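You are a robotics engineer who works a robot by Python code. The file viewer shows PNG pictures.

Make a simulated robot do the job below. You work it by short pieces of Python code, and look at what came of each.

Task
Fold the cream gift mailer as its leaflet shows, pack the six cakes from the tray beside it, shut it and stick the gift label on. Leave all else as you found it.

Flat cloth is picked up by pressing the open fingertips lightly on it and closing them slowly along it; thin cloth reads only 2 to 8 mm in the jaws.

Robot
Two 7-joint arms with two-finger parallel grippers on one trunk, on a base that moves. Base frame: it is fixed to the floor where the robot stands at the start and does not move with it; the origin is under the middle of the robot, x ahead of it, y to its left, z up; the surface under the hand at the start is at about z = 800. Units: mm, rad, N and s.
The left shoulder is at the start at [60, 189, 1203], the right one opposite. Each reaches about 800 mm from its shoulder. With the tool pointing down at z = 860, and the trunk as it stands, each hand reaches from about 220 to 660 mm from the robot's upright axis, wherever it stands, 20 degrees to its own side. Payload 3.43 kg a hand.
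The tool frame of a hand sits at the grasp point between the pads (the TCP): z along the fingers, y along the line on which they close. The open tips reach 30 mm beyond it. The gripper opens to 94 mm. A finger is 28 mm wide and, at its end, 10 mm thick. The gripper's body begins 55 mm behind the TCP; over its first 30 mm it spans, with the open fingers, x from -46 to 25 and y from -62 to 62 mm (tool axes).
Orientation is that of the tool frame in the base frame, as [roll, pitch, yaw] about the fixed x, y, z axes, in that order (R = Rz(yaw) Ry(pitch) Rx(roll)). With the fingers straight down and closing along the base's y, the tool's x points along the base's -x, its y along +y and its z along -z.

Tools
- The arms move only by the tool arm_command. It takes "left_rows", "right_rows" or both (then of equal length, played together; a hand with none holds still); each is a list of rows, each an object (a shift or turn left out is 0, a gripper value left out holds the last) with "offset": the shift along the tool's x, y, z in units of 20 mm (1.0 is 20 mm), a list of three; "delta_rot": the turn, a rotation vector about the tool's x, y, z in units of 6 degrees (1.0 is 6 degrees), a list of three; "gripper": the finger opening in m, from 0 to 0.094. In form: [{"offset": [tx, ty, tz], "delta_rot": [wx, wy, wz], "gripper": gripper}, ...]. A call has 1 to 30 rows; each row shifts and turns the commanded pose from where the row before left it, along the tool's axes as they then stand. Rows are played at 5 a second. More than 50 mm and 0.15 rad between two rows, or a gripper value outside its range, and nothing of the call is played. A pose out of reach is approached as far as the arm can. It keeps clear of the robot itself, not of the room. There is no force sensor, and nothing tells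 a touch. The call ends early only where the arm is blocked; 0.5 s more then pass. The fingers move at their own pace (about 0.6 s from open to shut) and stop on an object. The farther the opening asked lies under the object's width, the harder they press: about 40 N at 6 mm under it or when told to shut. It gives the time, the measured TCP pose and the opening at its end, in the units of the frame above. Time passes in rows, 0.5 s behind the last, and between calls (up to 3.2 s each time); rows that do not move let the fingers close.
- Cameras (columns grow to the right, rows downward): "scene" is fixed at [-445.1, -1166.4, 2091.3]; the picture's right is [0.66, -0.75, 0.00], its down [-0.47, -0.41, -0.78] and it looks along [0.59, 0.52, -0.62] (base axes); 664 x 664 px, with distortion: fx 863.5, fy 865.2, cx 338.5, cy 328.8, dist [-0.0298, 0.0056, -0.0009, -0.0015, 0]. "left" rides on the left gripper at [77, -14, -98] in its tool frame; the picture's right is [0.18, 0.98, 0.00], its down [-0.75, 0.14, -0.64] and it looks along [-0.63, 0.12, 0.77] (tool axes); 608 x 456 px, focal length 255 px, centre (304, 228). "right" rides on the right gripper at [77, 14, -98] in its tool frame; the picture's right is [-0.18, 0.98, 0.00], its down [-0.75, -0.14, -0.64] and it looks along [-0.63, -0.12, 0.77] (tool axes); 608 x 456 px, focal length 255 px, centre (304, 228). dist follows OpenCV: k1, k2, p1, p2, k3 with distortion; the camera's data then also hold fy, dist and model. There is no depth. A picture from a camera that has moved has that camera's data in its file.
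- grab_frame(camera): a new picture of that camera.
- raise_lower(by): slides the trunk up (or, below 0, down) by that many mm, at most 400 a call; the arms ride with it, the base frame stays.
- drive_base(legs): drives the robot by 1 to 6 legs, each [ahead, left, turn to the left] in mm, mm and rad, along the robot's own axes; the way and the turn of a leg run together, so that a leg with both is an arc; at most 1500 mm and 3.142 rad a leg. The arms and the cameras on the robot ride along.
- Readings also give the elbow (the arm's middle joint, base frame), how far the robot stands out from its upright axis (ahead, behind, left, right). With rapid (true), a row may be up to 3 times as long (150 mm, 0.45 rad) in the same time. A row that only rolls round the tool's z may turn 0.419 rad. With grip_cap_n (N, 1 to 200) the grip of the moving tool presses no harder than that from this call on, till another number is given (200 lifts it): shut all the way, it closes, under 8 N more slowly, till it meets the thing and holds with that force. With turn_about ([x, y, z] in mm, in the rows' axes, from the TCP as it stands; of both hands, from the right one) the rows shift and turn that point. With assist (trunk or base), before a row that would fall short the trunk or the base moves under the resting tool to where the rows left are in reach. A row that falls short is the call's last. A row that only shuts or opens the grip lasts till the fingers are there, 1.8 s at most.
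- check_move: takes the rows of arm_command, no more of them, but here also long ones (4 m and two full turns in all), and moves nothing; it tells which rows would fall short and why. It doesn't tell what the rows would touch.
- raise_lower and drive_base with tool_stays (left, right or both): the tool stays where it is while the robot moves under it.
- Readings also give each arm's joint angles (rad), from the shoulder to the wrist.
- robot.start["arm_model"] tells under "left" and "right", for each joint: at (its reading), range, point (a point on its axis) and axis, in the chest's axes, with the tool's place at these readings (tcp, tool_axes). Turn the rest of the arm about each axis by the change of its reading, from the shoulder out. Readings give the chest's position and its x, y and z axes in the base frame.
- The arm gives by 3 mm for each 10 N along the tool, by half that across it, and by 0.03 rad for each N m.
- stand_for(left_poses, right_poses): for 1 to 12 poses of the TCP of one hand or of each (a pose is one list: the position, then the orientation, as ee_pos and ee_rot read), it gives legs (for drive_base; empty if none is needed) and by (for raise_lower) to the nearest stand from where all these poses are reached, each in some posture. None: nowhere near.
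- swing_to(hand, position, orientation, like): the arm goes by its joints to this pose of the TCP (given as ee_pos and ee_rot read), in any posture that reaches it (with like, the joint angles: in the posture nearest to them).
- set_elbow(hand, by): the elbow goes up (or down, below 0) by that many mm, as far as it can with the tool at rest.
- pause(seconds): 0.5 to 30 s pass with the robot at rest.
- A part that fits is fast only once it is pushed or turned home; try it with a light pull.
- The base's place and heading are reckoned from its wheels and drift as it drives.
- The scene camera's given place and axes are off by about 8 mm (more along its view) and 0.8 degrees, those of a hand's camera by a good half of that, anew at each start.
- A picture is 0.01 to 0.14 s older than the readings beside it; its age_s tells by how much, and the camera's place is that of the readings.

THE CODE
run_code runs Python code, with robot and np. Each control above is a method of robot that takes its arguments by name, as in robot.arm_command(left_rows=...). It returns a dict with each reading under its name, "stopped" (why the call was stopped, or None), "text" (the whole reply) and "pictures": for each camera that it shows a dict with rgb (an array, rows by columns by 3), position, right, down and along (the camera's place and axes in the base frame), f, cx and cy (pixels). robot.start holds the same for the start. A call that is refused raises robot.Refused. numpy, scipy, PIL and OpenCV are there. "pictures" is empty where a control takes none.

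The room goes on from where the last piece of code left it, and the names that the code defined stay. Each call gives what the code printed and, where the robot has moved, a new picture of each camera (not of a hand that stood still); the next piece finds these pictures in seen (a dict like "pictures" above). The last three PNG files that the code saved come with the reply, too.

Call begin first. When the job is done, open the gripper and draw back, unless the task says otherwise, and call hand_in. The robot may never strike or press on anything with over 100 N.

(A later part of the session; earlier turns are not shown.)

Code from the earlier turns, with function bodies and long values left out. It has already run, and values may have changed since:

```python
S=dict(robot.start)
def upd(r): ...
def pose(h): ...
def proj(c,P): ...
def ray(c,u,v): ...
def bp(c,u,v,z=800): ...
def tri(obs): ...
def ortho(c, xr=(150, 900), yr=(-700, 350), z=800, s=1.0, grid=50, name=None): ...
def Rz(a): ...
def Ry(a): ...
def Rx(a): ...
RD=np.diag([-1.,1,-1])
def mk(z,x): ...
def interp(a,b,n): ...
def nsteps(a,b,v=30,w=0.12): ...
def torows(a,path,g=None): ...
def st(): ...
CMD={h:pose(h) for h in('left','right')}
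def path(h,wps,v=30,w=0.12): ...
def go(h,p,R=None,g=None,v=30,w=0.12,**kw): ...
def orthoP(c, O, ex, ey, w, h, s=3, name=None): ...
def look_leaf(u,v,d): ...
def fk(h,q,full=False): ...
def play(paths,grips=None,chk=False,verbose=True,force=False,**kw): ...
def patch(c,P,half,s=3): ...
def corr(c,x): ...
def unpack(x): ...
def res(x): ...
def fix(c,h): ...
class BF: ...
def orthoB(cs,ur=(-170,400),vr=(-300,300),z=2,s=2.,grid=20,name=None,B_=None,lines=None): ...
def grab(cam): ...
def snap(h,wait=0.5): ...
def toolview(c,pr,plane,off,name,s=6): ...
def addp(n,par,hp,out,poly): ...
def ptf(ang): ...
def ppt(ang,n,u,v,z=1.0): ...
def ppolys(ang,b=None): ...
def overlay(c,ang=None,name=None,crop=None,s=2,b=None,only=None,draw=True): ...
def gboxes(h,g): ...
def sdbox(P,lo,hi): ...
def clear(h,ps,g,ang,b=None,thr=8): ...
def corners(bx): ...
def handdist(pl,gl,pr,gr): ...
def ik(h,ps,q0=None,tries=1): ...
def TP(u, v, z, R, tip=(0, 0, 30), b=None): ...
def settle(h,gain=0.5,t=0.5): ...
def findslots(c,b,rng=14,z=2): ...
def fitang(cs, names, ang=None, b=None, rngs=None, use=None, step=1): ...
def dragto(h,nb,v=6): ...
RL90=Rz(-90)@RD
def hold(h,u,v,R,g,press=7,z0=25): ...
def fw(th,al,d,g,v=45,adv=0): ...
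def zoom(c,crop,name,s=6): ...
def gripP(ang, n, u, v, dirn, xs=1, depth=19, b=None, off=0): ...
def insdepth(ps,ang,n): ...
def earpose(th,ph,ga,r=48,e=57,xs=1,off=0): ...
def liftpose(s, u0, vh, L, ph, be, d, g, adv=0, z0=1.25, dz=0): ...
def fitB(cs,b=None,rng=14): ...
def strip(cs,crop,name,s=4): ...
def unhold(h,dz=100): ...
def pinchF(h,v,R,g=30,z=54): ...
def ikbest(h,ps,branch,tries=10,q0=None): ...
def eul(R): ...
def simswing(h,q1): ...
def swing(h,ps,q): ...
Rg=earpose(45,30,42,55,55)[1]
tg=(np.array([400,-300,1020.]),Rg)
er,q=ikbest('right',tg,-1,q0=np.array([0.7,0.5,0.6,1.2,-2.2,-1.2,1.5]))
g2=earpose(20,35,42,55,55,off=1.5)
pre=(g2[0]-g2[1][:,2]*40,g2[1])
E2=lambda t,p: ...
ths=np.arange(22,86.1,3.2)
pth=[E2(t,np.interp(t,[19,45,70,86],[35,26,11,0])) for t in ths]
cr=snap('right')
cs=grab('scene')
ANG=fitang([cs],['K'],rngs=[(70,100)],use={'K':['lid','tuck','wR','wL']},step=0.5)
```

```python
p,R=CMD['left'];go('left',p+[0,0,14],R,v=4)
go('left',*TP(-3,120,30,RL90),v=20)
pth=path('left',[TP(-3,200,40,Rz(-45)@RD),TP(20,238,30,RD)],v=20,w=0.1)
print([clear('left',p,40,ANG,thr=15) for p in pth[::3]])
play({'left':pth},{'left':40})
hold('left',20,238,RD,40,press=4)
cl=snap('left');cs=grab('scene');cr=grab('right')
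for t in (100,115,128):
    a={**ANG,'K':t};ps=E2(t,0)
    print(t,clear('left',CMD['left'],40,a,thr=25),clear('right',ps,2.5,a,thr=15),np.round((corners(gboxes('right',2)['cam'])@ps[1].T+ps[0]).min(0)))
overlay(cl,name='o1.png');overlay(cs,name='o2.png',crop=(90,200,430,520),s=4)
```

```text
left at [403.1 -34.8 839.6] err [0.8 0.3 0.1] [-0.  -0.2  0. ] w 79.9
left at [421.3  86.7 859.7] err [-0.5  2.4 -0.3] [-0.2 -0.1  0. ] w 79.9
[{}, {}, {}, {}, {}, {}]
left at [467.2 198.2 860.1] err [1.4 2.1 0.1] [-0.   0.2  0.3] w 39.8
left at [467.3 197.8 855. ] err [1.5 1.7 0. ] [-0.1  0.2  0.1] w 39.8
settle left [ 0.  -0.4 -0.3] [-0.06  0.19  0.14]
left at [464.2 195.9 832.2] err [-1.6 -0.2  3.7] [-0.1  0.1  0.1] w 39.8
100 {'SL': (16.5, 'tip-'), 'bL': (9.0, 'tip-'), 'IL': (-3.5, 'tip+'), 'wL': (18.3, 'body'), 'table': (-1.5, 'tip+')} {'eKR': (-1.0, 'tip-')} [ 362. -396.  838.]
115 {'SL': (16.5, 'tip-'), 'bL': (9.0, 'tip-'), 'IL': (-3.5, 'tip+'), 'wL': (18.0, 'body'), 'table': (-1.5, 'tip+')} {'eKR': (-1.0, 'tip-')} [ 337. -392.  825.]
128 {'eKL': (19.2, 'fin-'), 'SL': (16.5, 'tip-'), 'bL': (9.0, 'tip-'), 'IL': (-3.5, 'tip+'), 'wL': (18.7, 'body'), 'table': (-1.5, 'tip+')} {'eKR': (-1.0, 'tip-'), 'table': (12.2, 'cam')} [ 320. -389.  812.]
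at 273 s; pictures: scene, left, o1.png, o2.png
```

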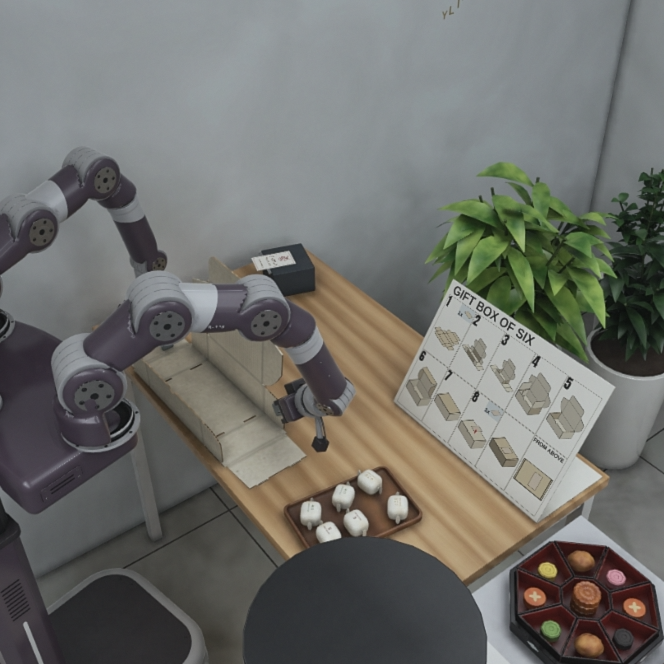

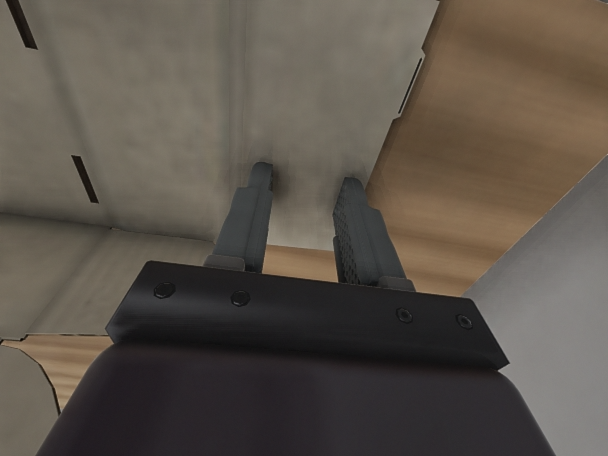

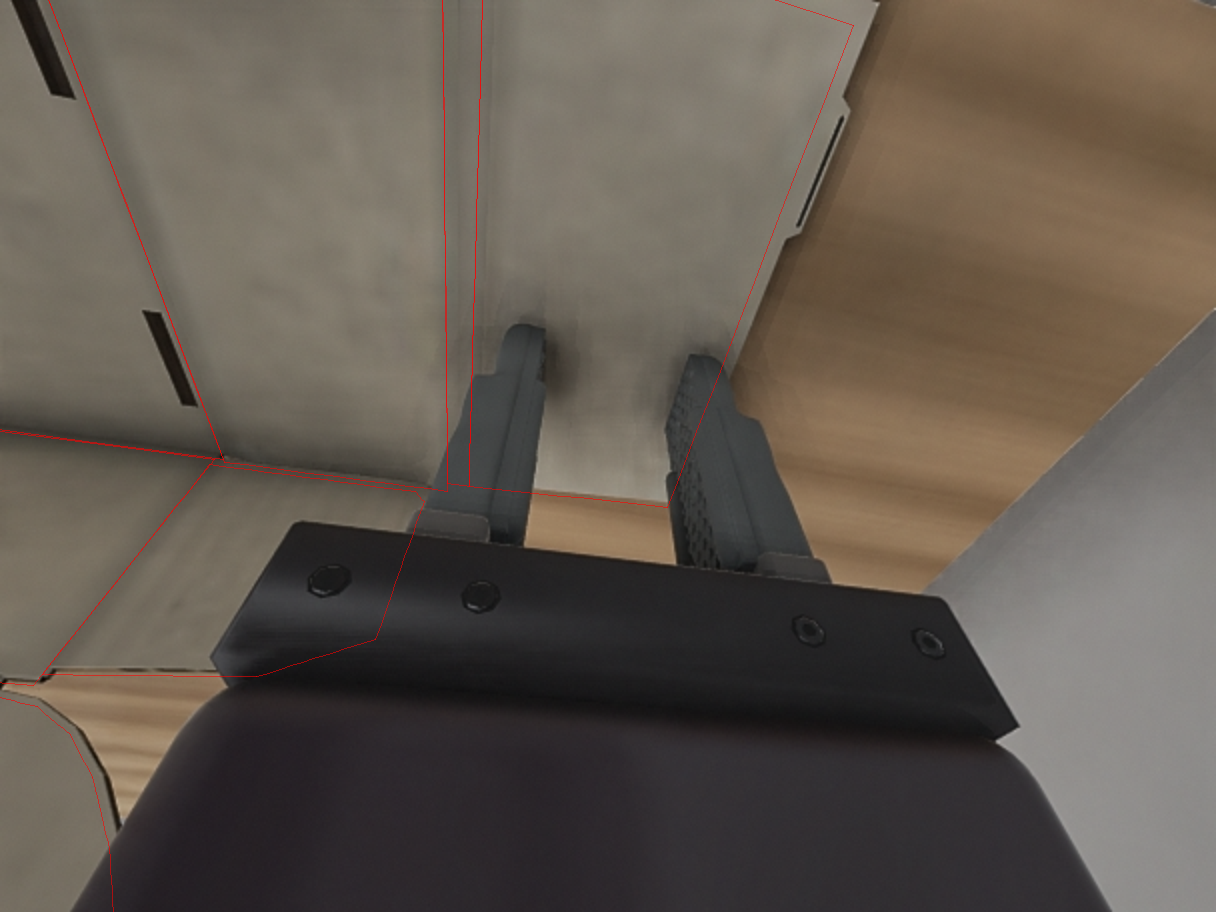

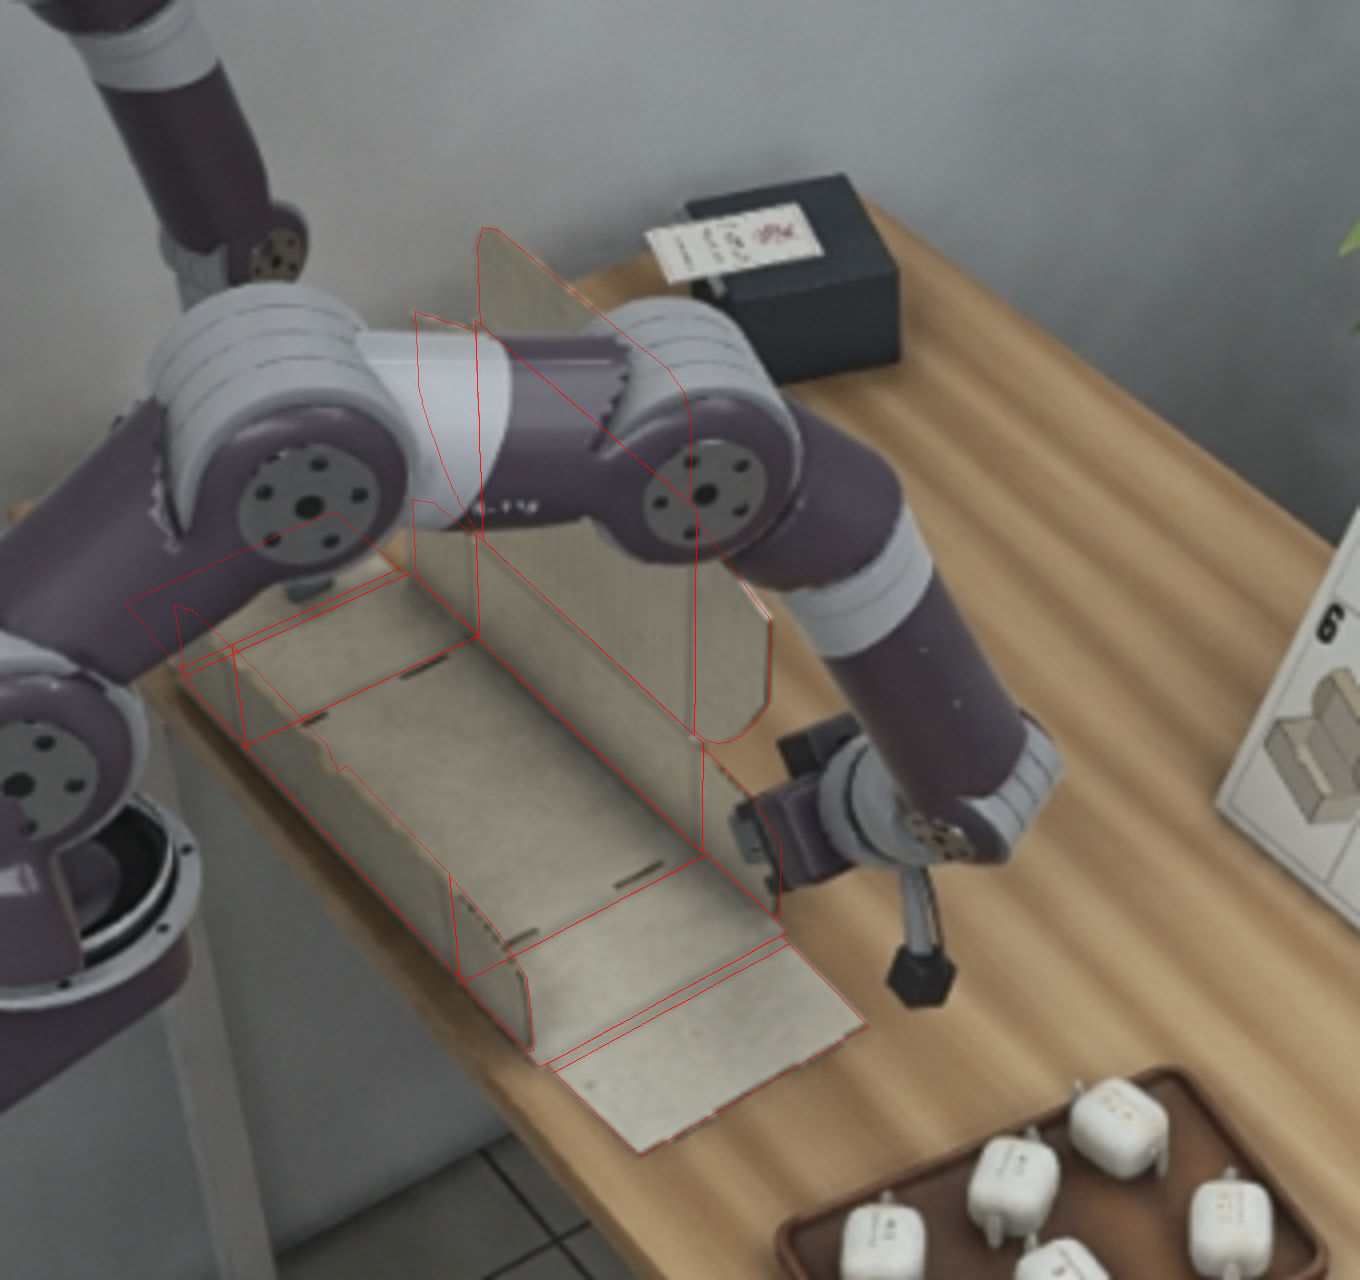

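```python
rim=np.linspace([293,-377,817],[492,-448,817],60)
cakes=np.array([[x+28*np.cos(a),y+28*np.sin(a),z] for x,y in((303,-430),(372,-448),(428,-462)) for a in np.linspace(0,6.3,20) for z in(820,835,850)])
def obst(h,ps,g):
    P=(np.vstack([rim,cakes])-ps[0])@ps[1]
    return min((round(float(sdbox(P,*bx).min()),1),k) for k,bx in gboxes(h,g).items())
ths=np.arange(89,127.1,38/12)
pth=[E2(t,0) for t in ths]
d=min(obst('right',p,2) for p in pth);print(d)
assert d[0]>8
play({'right':pth})
cl=snap('left');cs=grab('scene')
A2=fitang([cs],['K'],ang={**ANG,'K':127},rngs=[(110,140)],use={'K':['lid','tuck','wR','wL']},step=0.5)
overlay(cs,A2,name='o2.png',crop=(90,200,430,520),s=4);overlay(cl,A2,name='o1.png')
play({'right':[E2(t,0) for t in np.arange(123,87.9,-5)]})
```

```text
(24.2, 'cam')
right at [ 404.4 -219.3  855.3] err [1.  0.3 0.6] [0.3 0.1 0. ] w 1.6
K 119.5 peak/med 1.82
right at [ 447.4 -228.   869.3] err [ 1.8 -0.7  0.3] [-0.1  0.5  0. ] w 1.6
at 278 s; pictures: scene, o2.png, o1.png
```

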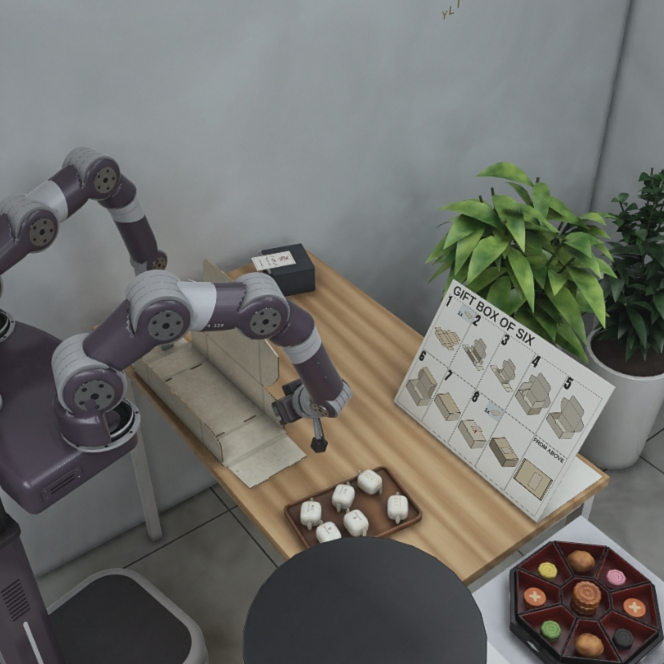

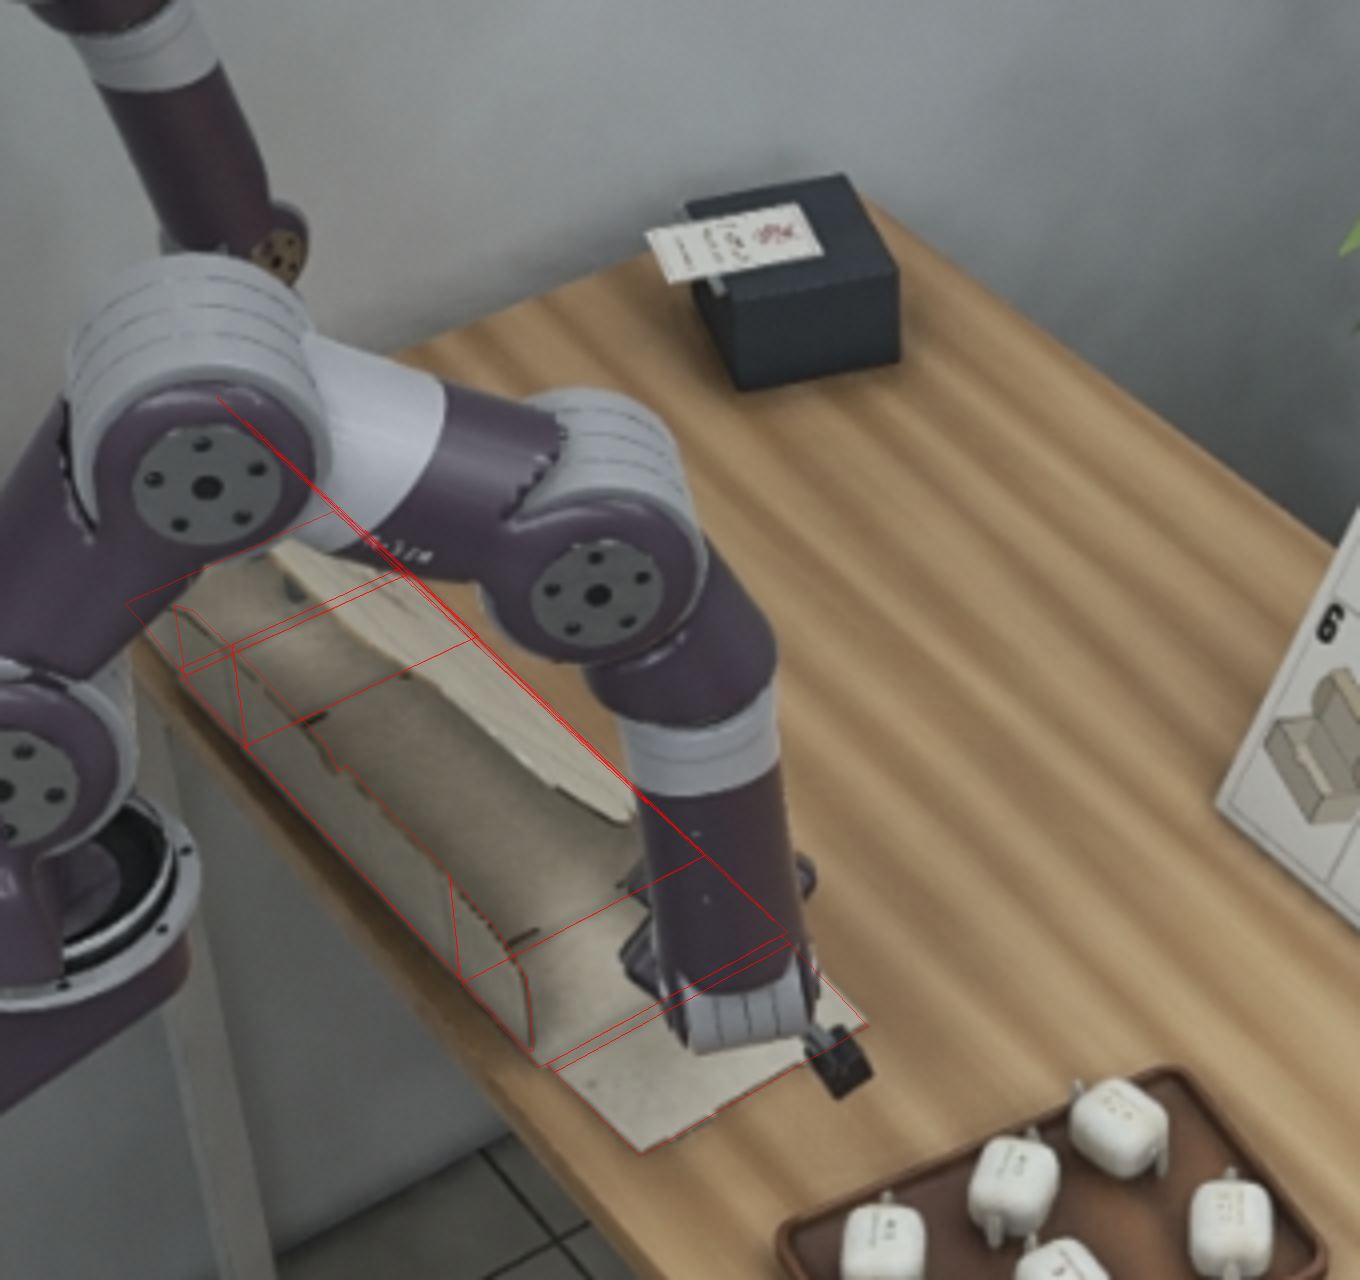

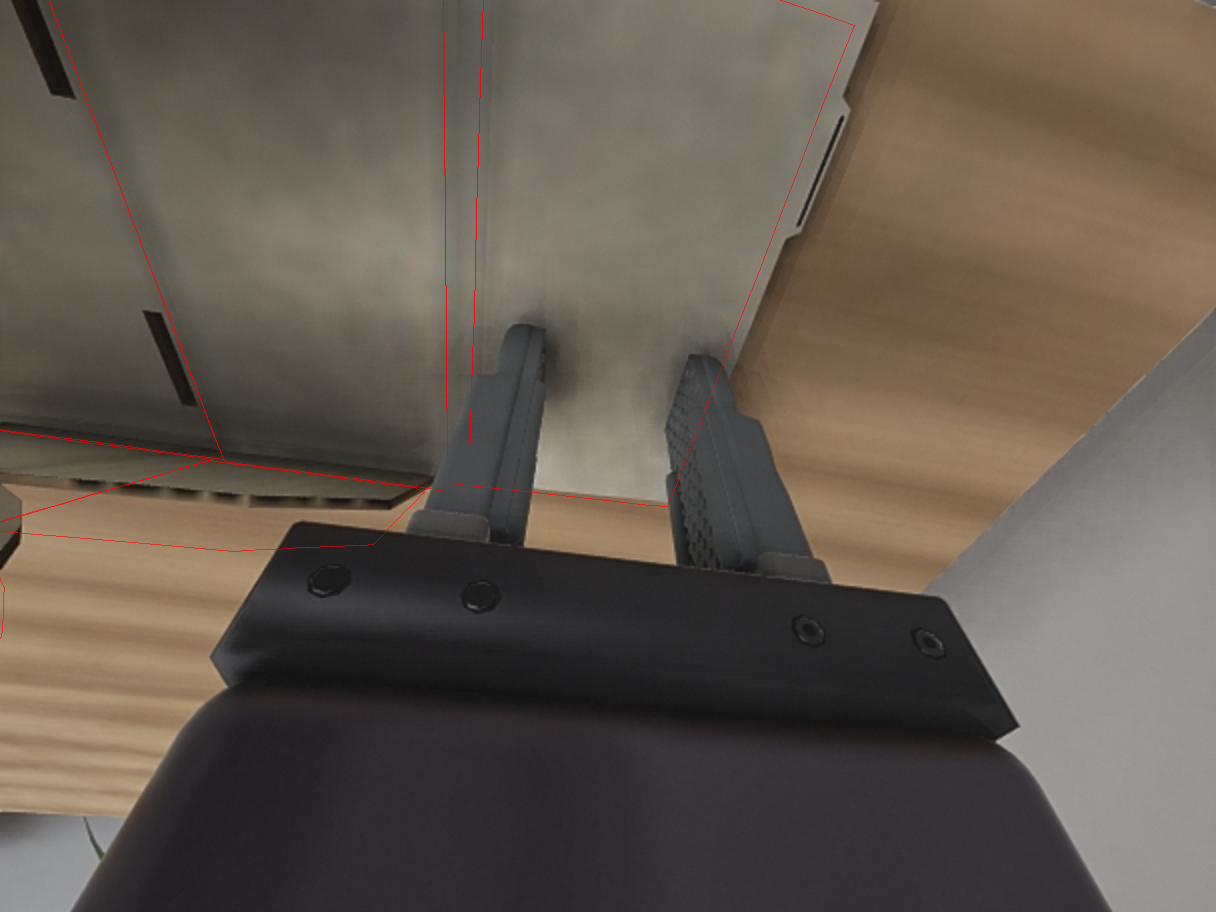

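```python
play({'right':[E2(88,p) for p in (4,8,12,16)]})
go('right',*CMD['right'],g=30)
p,R=CMD['right'];go('right',p-R[:,2]*40,R,v=10)
cr=snap('right',1.5);cs=grab('scene');cl=grab('left')
B=fitB([cs,cr,cl])
ANG=fitang([cl],['K'],rngs=[(75,100)],use={'K':['K','eKL']},step=0.5)
ANG=fitang([cs],['lid'],rngs=[(-10,10)],use={'lid':['lid','tuck','wR','wL']},step=0.5)
ANG=fitang([cs,cr],['eKR'],rngs=[(0,40)])
overlay(cs,name='o2.png',crop=(90,200,430,520),s=4);overlay(cr,name='o1.png')
```

```text
right at [ 428.4 -220.5  869.8] err [0.9 0.5 0.2] [-0.1 -0.1  0. ] w 1.6
right at [ 428.1 -220.6  870.2] err [0.6 0.4 0.6] [-0.2 -0.1 -0. ] w 29.6
right at [ 417.7 -247.2  897.5] err [2.5 0.6 0.8] [-0.2 -0.1 -0. ] w 29.6
BF(403.4,-32.6,-9.88) [((40, 109.2), [0.1, -0.3]), ((40, -109.2), [0.3, -0.6]), ((40, -109.2), [-0.7, -0.3]), ((-40, -109.2), [0.3, -0.2]), ((40, 109.2), [-0.2, 2.1])]
K 84.5 peak/med 1.56
lid -1.5 peak/med 1.2
eKR 11.0 peak/med 1.69
at 283 s; pictures: scene, right, o2.png, o1.png
```

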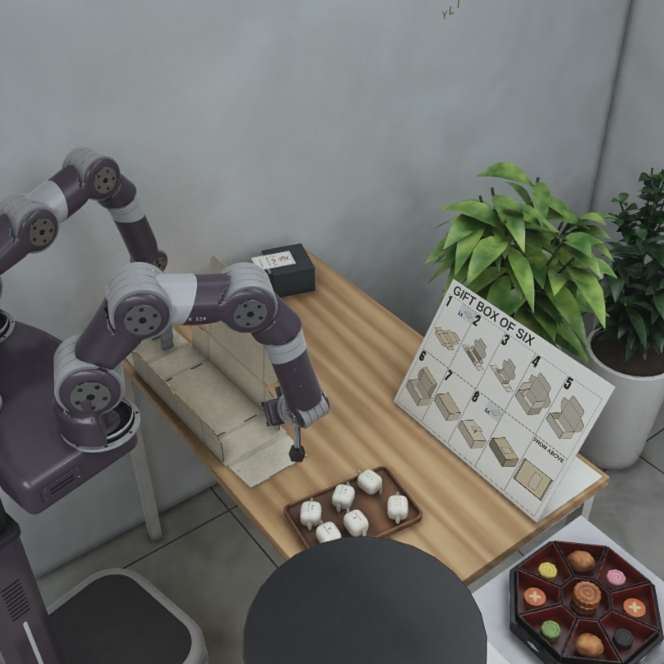

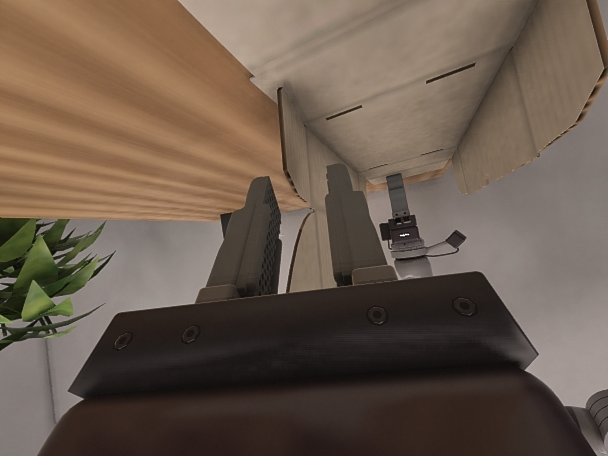

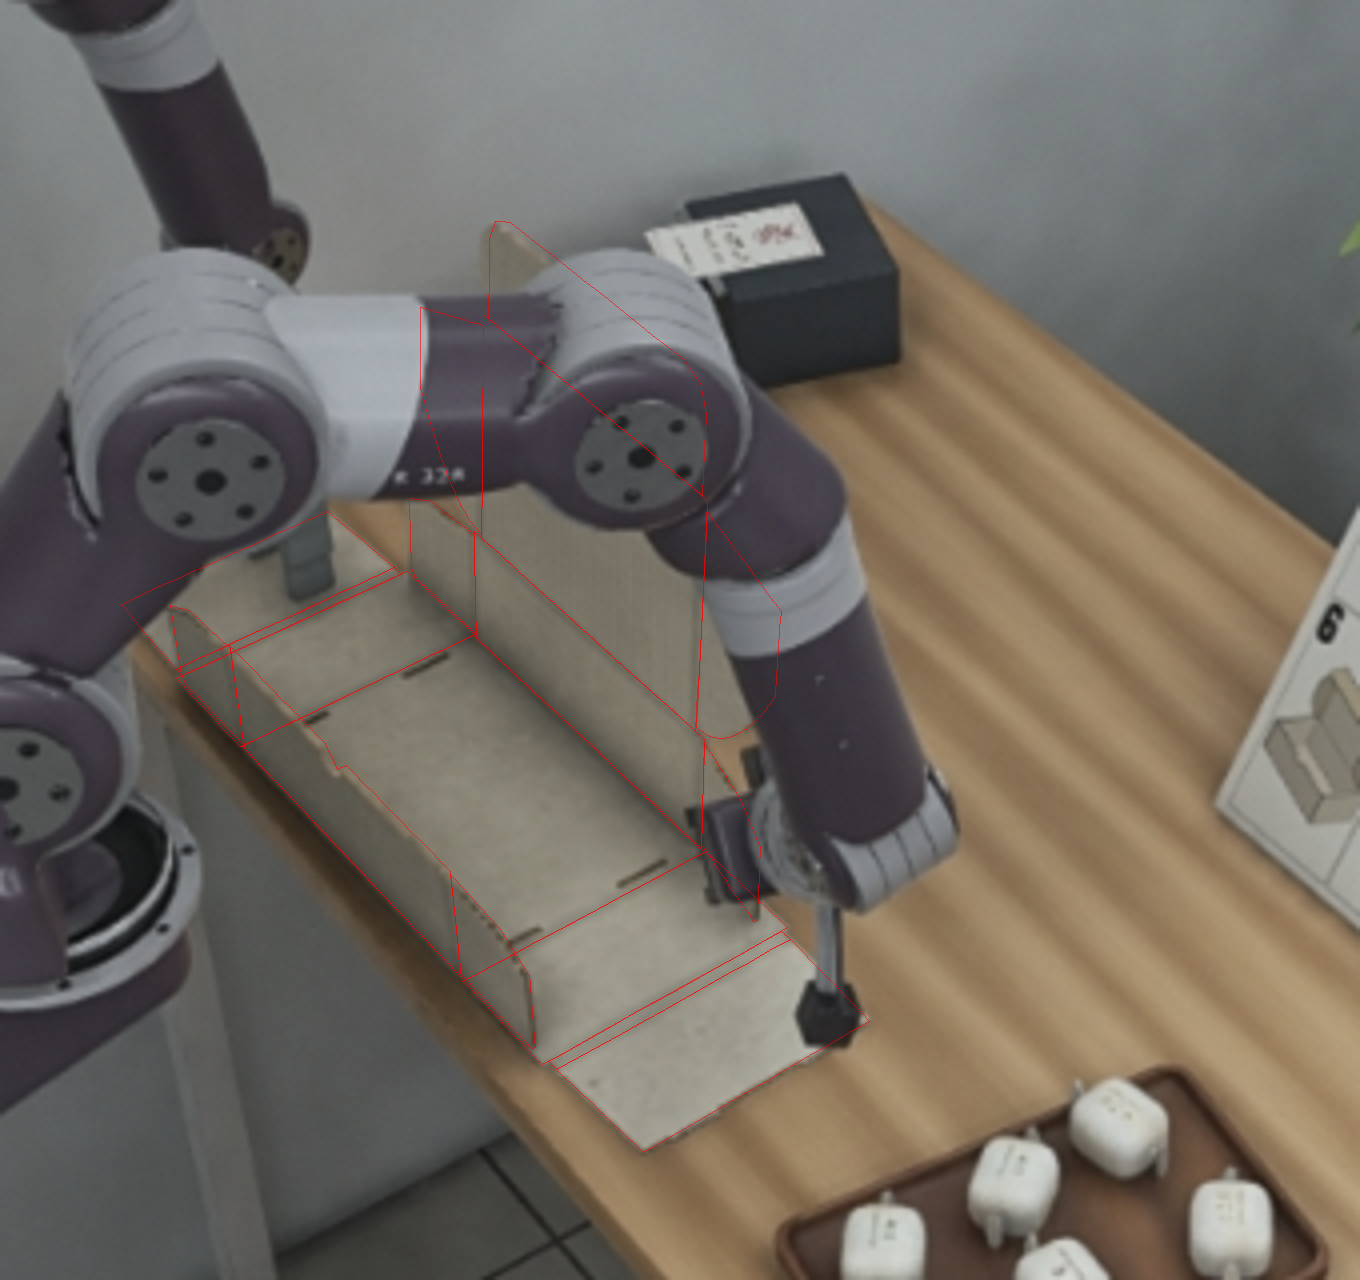

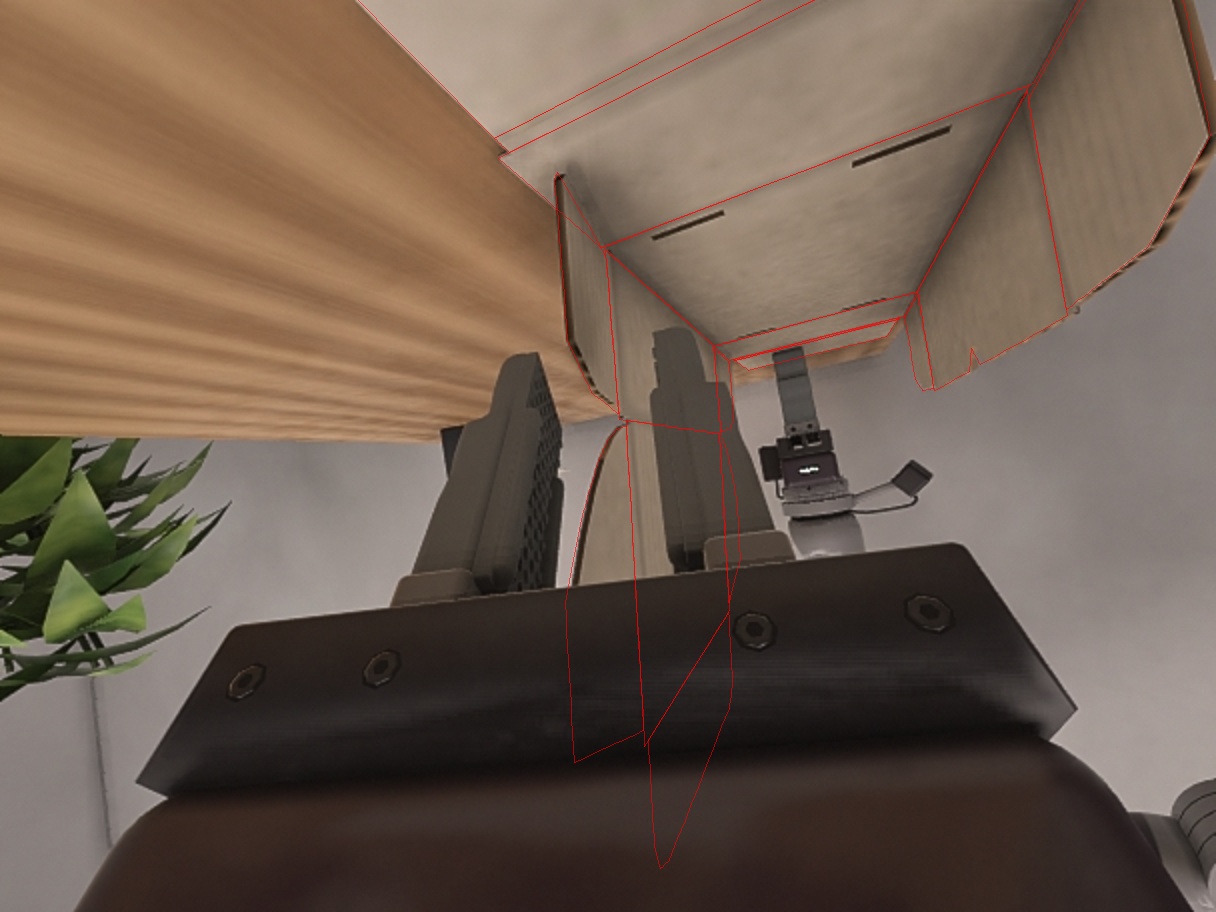

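```python
ANG.update(K=85,lid=0,eKR=10)
B=BF(403.4,-33,-10.05)
g2=E2(85,10)
go('right',g2[0]-g2[1][:,2]*40,g2[1],v=10);settle('right')
go('right',*g2,v=8)
go('right',*CMD['right'],g=0);upd(robot.pause(seconds=0.5));print(S['right_gripper_width'])
play({'right':[E2(86,7),E2(87,3),E2(88,0)]+[E2(t,0) for t in np.linspace(91,130,13)]})
play({'right':[E2(t,0) for t in np.arange(126,89,-4)]+[E2(89,p) for p in (3,6,9)]})
go('right',*CMD['right'],g=30)
p,R=CMD['right'];go('right',p-R[:,2]*40,R,v=10)
cr=snap('right',1.5);cs=grab('scene');cl=grab('left')
B=fitB([cs,cr,cl])
ANG=fitang([cl,cr],['K'],rngs=[(80,100)],use={'K':['K','eKL','wR']},step=0.5)
ANG=fitang([cs,cr],['eKR'],rngs=[(0,40)])
overlay(cs,name='o2.png',crop=(90,200,430,520),s=4);overlay(cr,name='o1.png')
```

```text
right at [ 434.2 -252.   895.8] err [ 2.8 -0.6 -1.2] [-0.1  0.3 -0. ] w 29.6
settle right [ 2.6 -0.7 -0.9] [-0.11  0.25 -0.  ]
right at [ 438.8 -223.1  870.3] err [-0.4 -0.   0.5] [-0.1  0.2 -0. ] w 29.6
right at [ 439.1 -223.5  870.5] err [-0.1 -0.4  0.7] [-0.1  0.1 -0.3] w 1.6
1.6
right at [ 402.5 -217.7  853.9] err [0.2 0.1 1.4] [ 0.2  0.1 -0. ] w 1.6
right at [ 436.7 -223.   868.8] err [ 1.  -0.3 -0.4] [-0.1 -0.1  0.2] w 1.6
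right at [ 436.5 -223.   869.1] err [ 0.8 -0.3 -0.1] [-0.1 -0.   0.2] w 29.8
right at [ 427.6 -250.7  897. ] err [1.2 0.1 1. ] [-0.1 -0.1  0.1] w 29.8
BF(404.0,-31.4,-9.69) [((40, 109.2), [-0.1, -1.7]), ((40, -109.2), [-1.1, -1.7]), ((40, -109.2), [0.2, 0.3]), ((-40, -109.2), [0.5, 0.4]), ((40, 109.2), [-0.1, 1.0])]
K 89.0 peak/med 1.35
eKR 8.0 peak/med 1.87
at 297 s; pictures: scene, right, o2.png, o1.png
```

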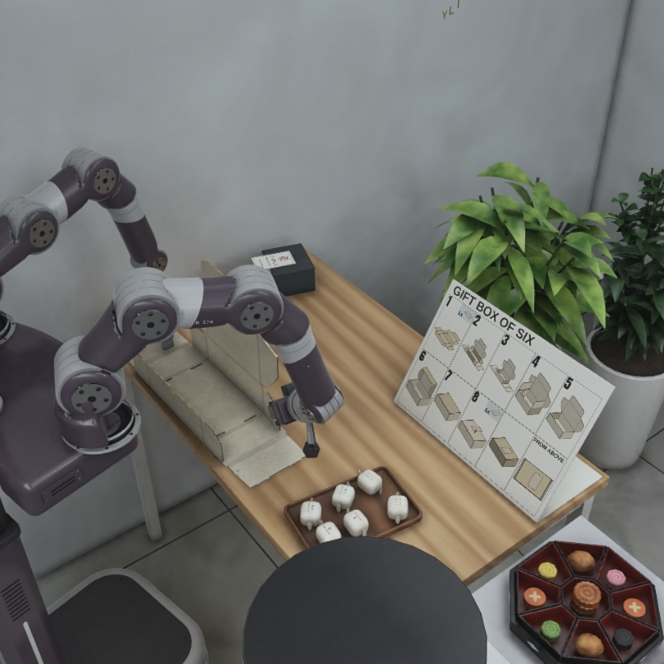

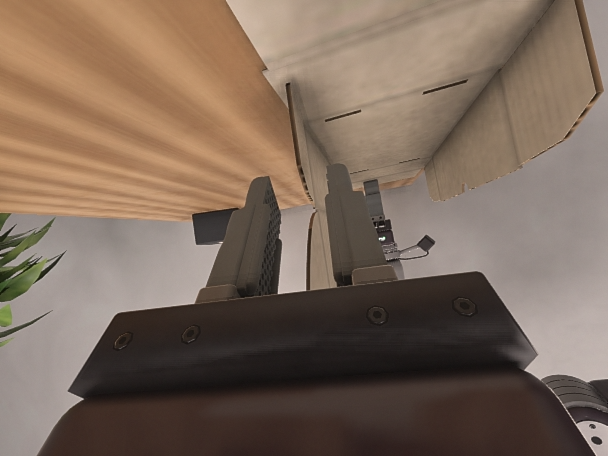

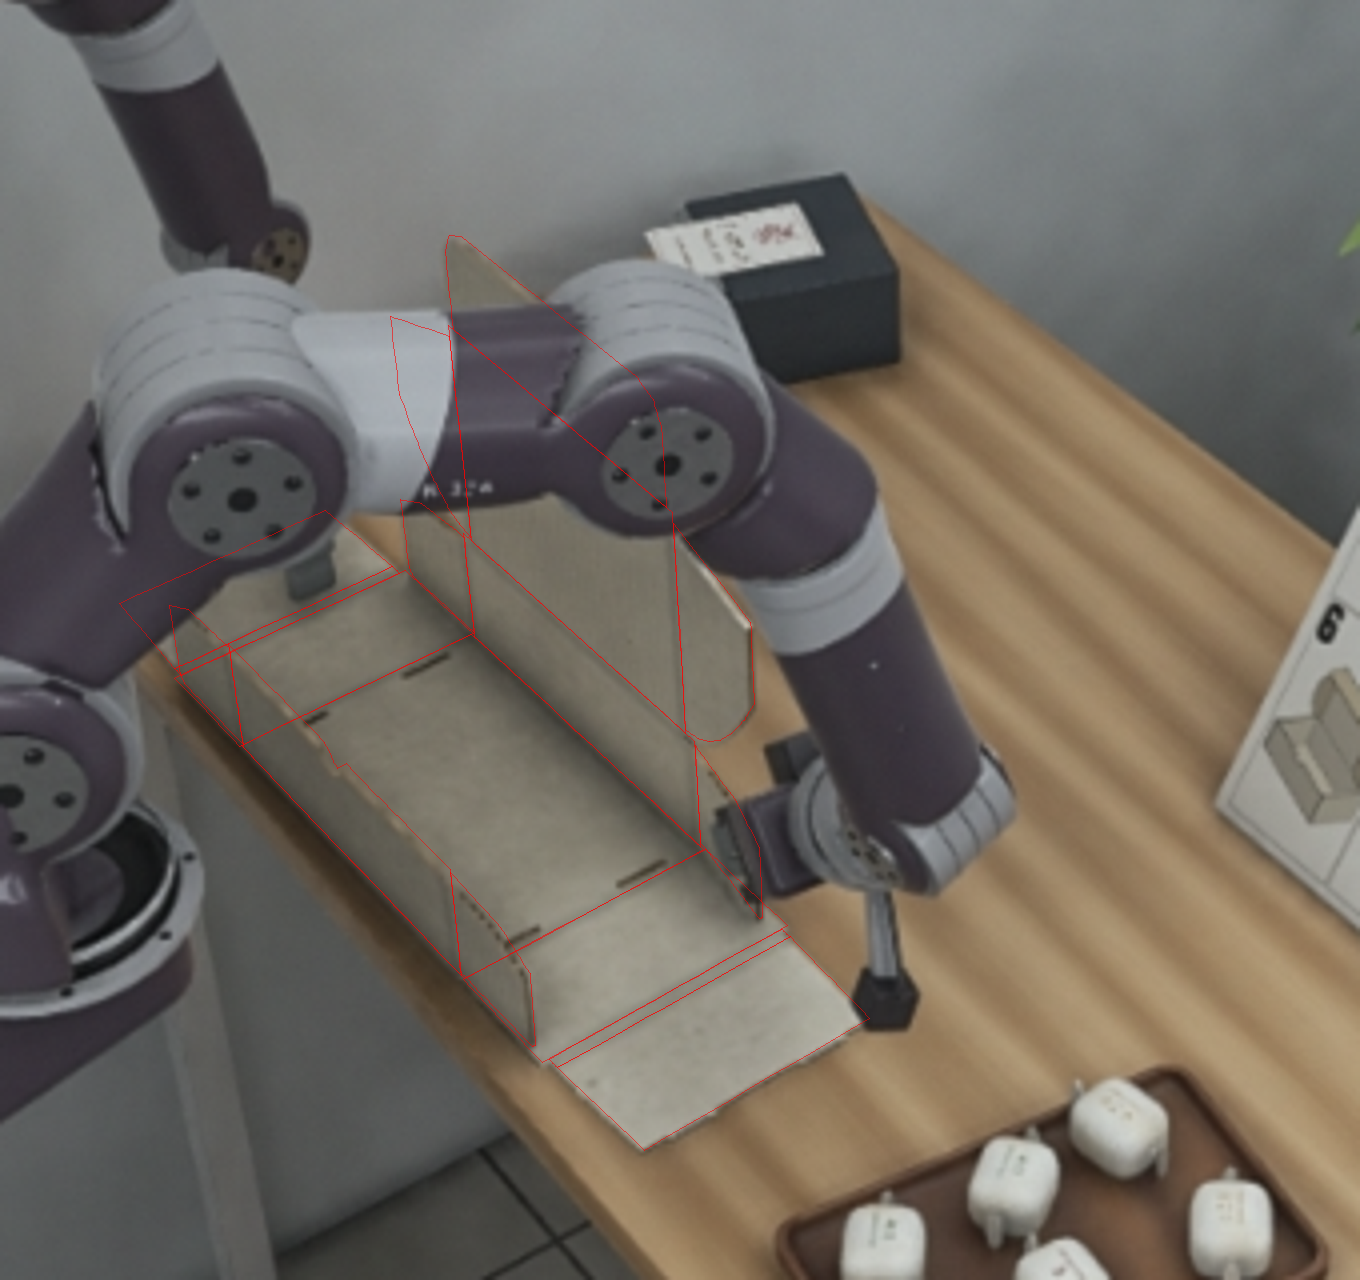

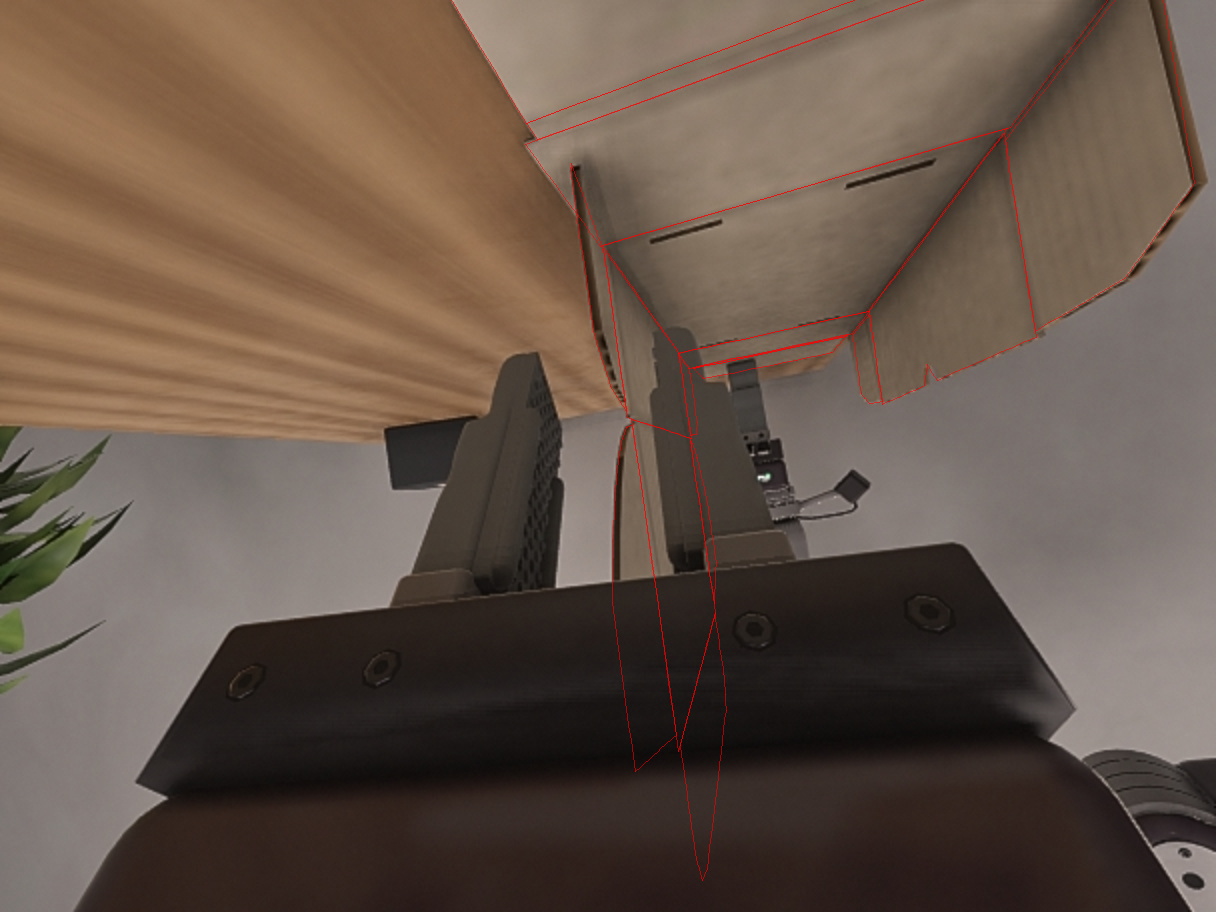

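```python
ANG['K']=88.5;B=BF(403.8,-32.3,-9.9)
def EG(n,ph,ga,r,e,xs,off=0,wall=None):
    s=1 if n[2]=='L' else -1;f=1 if n[1]=='K' else -1
    a={**ANG,n:ph}
    if wall: a[n[1]]=wall
    return gripP(a,n,f*(75.5+r),s*(113+e),(-f*np.sin(np.radians(ga)),-s*np.cos(np.radians(ga))),xs,off=off)
def scan(h,n,phs,ga,r,e,xs,br,thr=14):
    q=None;print('---',h,n,ga,xs)
    for ph in phs:
        ps=EG(n,ph,ga,r,e,xs);a={**ANG,n:ph}
        er,q=ikbest(h,ps,br,tries=5,q0=q)
        cc=clear(h,ps,2.5,a,thr=thr);cc.pop(n,0)
        print(ph,'D',np.round(B.R.T@ps[1][:,2],2),'x',np.round(B.R.T@ps[1][:,0],2),'ik',round(er,1),None if q is None else np.round(q,2),cc,insdepth(ps,a,n))
scan('right','eKR',[8,40,55,65],42,55,55,1,-1)
scan('right','eKR',[35,45,70,90,115],70,57,50,1,1)
scan('right','eFR',[0,45,90,115],90,59,38,1,1)
scan('left','eKL',[0,30,55,65],50,57,55,-1,1)
```

```text
--- right eKR 42 1
8 D [ 0.09  0.74 -0.67] x [-0.11 -0.66 -0.74] ik 0.0 [ 0.49  0.93  0.55  1.45 -1.95 -0.9   0.31] {} 23.9
40 D [ 0.46  0.57 -0.68] x [-0.45 -0.51 -0.73] ik 0.0 [ 0.44  0.65  0.89  1.71 -1.07 -0.87 -0.11] {} 23.9
55 D [ 0.59  0.43 -0.68] x [-0.57 -0.38 -0.73] ik 0.0 [ 0.29  0.58  1.02  1.79 -0.63 -1.01 -0.18] {} 23.9
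65 D [ 0.66  0.31 -0.69] x [-0.63 -0.28 -0.73] ik 0.0 [ 0.13  0.55  1.07  1.82 -0.33 -1.1  -0.12] {} 23.9
--- right eKR 70 1
35 D [ 0.17  0.28 -0.94] x [-0.55 -0.77 -0.33] ik 0.0 [ 0.18  0.48  0.88  1.6   1.51  0.29 -2.45] {'wR': (2.5, 'body')} 20.9
45 D [ 0.22  0.24 -0.95] x [-0.67 -0.66 -0.32] ik 0.0 [ 0.13  0.35  1.05  1.54  1.72  0.24 -2.44] {'wR': (8.5, 'body')} 20.9
70 D [ 0.3   0.12 -0.95] x [-0.89 -0.32 -0.32] ik 0.0 [-0.03  0.06  1.45  1.34  2.08  0.06 -2.21] {} 20.9
90 D [ 0.32  0.   -0.95] x [-0.95 -0.   -0.32] ik 0.0 [-0.19  0.1   1.41  1.35 -1.7   0.11  2.05] {} 20.9
115 D [ 0.29 -0.14 -0.95] x [-0.86  0.4  -0.32] ik 0.0 [-0.33  0.28  1.2   1.36 -1.18  0.29  2.08] {} 20.9
--- right eFR 90 1
0 D [-0.03  0.   -1.  ] x [-0.  1.  0.] ik 0.0 [-0.08  0.41  0.81  1.94  0.51  0.02  1.32] {} 22.4
45 D [-0.03  0.   -1.  ] x [-0.71  0.71  0.02] ik 0.0 [-0.09  0.47  0.76  1.86  0.1   0.09  0.96] {} 22.4
90 D [-0.03 -0.   -1.  ] x [-1.    0.    0.03] ik 0.0 [-0.17  0.51  0.71  1.82  0.08  0.14  0.26] {} 22.4
115 D [-0.03 -0.   -1.  ] x [-0.91 -0.42  0.03] ik 0.0 [-0.22  0.5   0.74  1.79  0.09  0.15 -0.13] {} 22.4
--- left eKL 50 -1
0 D [-0.02 -0.64 -0.77] x [-0.02  0.77 -0.64] ik 8.2 [ 0.15  1.36 -0.21  1.5   0.83  0.93 -2.53] {'wL': (9.3, 'blk')} 20.9
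30 D [ 0.3  -0.56 -0.77] x [-0.4   0.66 -0.63] ik 0.0 [ 0.17  1.15 -0.05  1.88  1.52  0.68 -2.85] {} 20.9
55 D [ 0.51 -0.37 -0.78] x [-0.64  0.44 -0.63] ik 0.0 [ 0.06  0.52  1.    1.51  2.16  0.61 -2.97] {} 20.9
65 D [ 0.56 -0.27 -0.78] x [-0.71  0.32 -0.62] ik 0.0 [-0.03  0.32  1.29  1.38  2.43  0.56 -2.97] {} 20.9
at 297 s; pictures: none, as the robot has not moved
```

```python
scan('right','eKR',[8,70,90,115],50,57,55,1,-1,thr=20)
g0=EG('eKR',8,50,57,54,1,off=1)
def chk(h,pth):
    rows=torows(CMD[h],pth);print(robot.check_move(**{h+'_rows':rows})['text'])
chk('right',[(g0[0]-40*g0[1][:,2],g0[1]),g0]+[EG('eKR',p,50,57,54,1,off=1) for p in np.linspace(15,115,15)])
```

```text
--- right eKR 50 1
8 D [ 0.07  0.64 -0.77] x [-0.12 -0.76 -0.64] ik 0.0 [ 0.43  0.97  0.32  1.67 -1.93 -0.74  0.32] {'wR': (9.9, 'blk')} 20.9
70 D [ 0.58  0.22 -0.78] x [-0.74 -0.26 -0.62] ik 0.0 [ 0.01  0.76  0.61  2.13 -0.15 -1.03 -0.07] {} 20.9
90 D [ 0.62  0.   -0.78] x [-0.78 -0.   -0.62] ik 0.0 [-0.31  0.77  0.59  2.11  0.36 -0.97  0.18] {} 20.9
115 D [ 0.56 -0.27 -0.78] x [-0.71  0.32 -0.62] ik 0.0 [-0.54  0.85  0.41  2.    1.04 -0.73  0.15] {'F': (12.4, 'cam')} 20.9
every row is in reach
at 297 s; pictures: scene
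```

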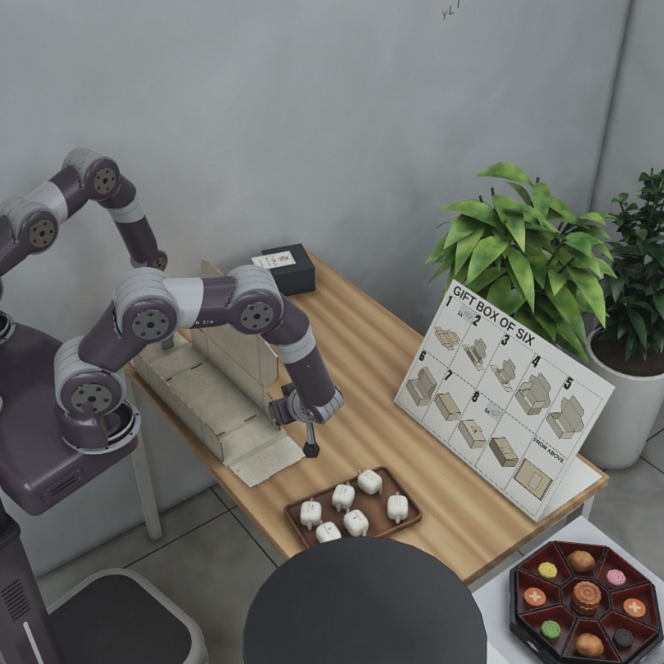

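```python
def foldear(h,n,ph0,ph1,ga,r,e,xs,off,back=90,approach=True,wall=None,retreat=40):
    G=lambda p: EG(n,p,ga,r,e,xs,off=off,wall=wall)
    g0=G(ph0)
    if approach:
        go(h,g0[0]-40*g0[1][:,2],g0[1],g=30,v=15,w=0.08);settle(h)
        go(h,*g0,v=8)
    go(h,*CMD[h],g=0,grip_cap_n=30);upd(robot.pause(seconds=0.5));print(S[h+'_gripper_width'])
    assert 1<S[h+'_gripper_width']<4
    play({h:[G(p) for p in np.linspace(ph0,ph1,int((ph1-ph0)/4.5)+2)[1:]]})
    play({h:[G(p) for p in np.linspace(ph1,back,6)[1:]]})
    go(h,*CMD[h],g=30)
    p,R=CMD[h];go(h,p-R[:,2]*retreat,R,v=10)
foldear('right','eKR',8,112,50,57,54,1,0.7)
cr=snap('right',1);cs=grab('scene')
B=fitB([cs,cr])
ANG=fitang([cr,cs],['eKR'],rngs=[(70,110)],step=0.5)
overlay(cr,name='o1.png')
```

```text
right at [ 434.5 -242.4  903.5] err [ 2.   1.9 -0.3] [-0.1 -0.3  0.2] w 29.8
settle right [ 2.   1.6 -0.4] [ 0.02 -0.25  0.32]
right at [ 439.8 -218.6  873.5] err [0.2 1.1 0.5] [-0.1  0.2  0.2] w 29.8
right at [ 440.  -218.8  873.6] err [0.4 0.9 0.6] [-0.2  0.2  0.1] w 1.9
1.9
right at [ 405.  -120.6  875.1] err [0.2 0.7 0.7] [-0.1  0.3 -0.1] w 1.9
right at [ 395.8 -143.9  875.5] err [0.3 1.  1. ] [-0.2  0.3 -0.1] w 1.9
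right at [ 395.4 -144.8  875.2] err [-0.1  0.1  0.7] [-0.2  0.3 -0.1] w 29.9
right at [ 371.5 -141.6  906.6] err [ 0.5 -1.   0.8] [-0.1  0.3 -0.1] w 29.9
BF(403.8,-32.3,-9.90) []
eKR 73.0 peak/med 1.71
at 312 s; pictures: scene, right, o1.png
```

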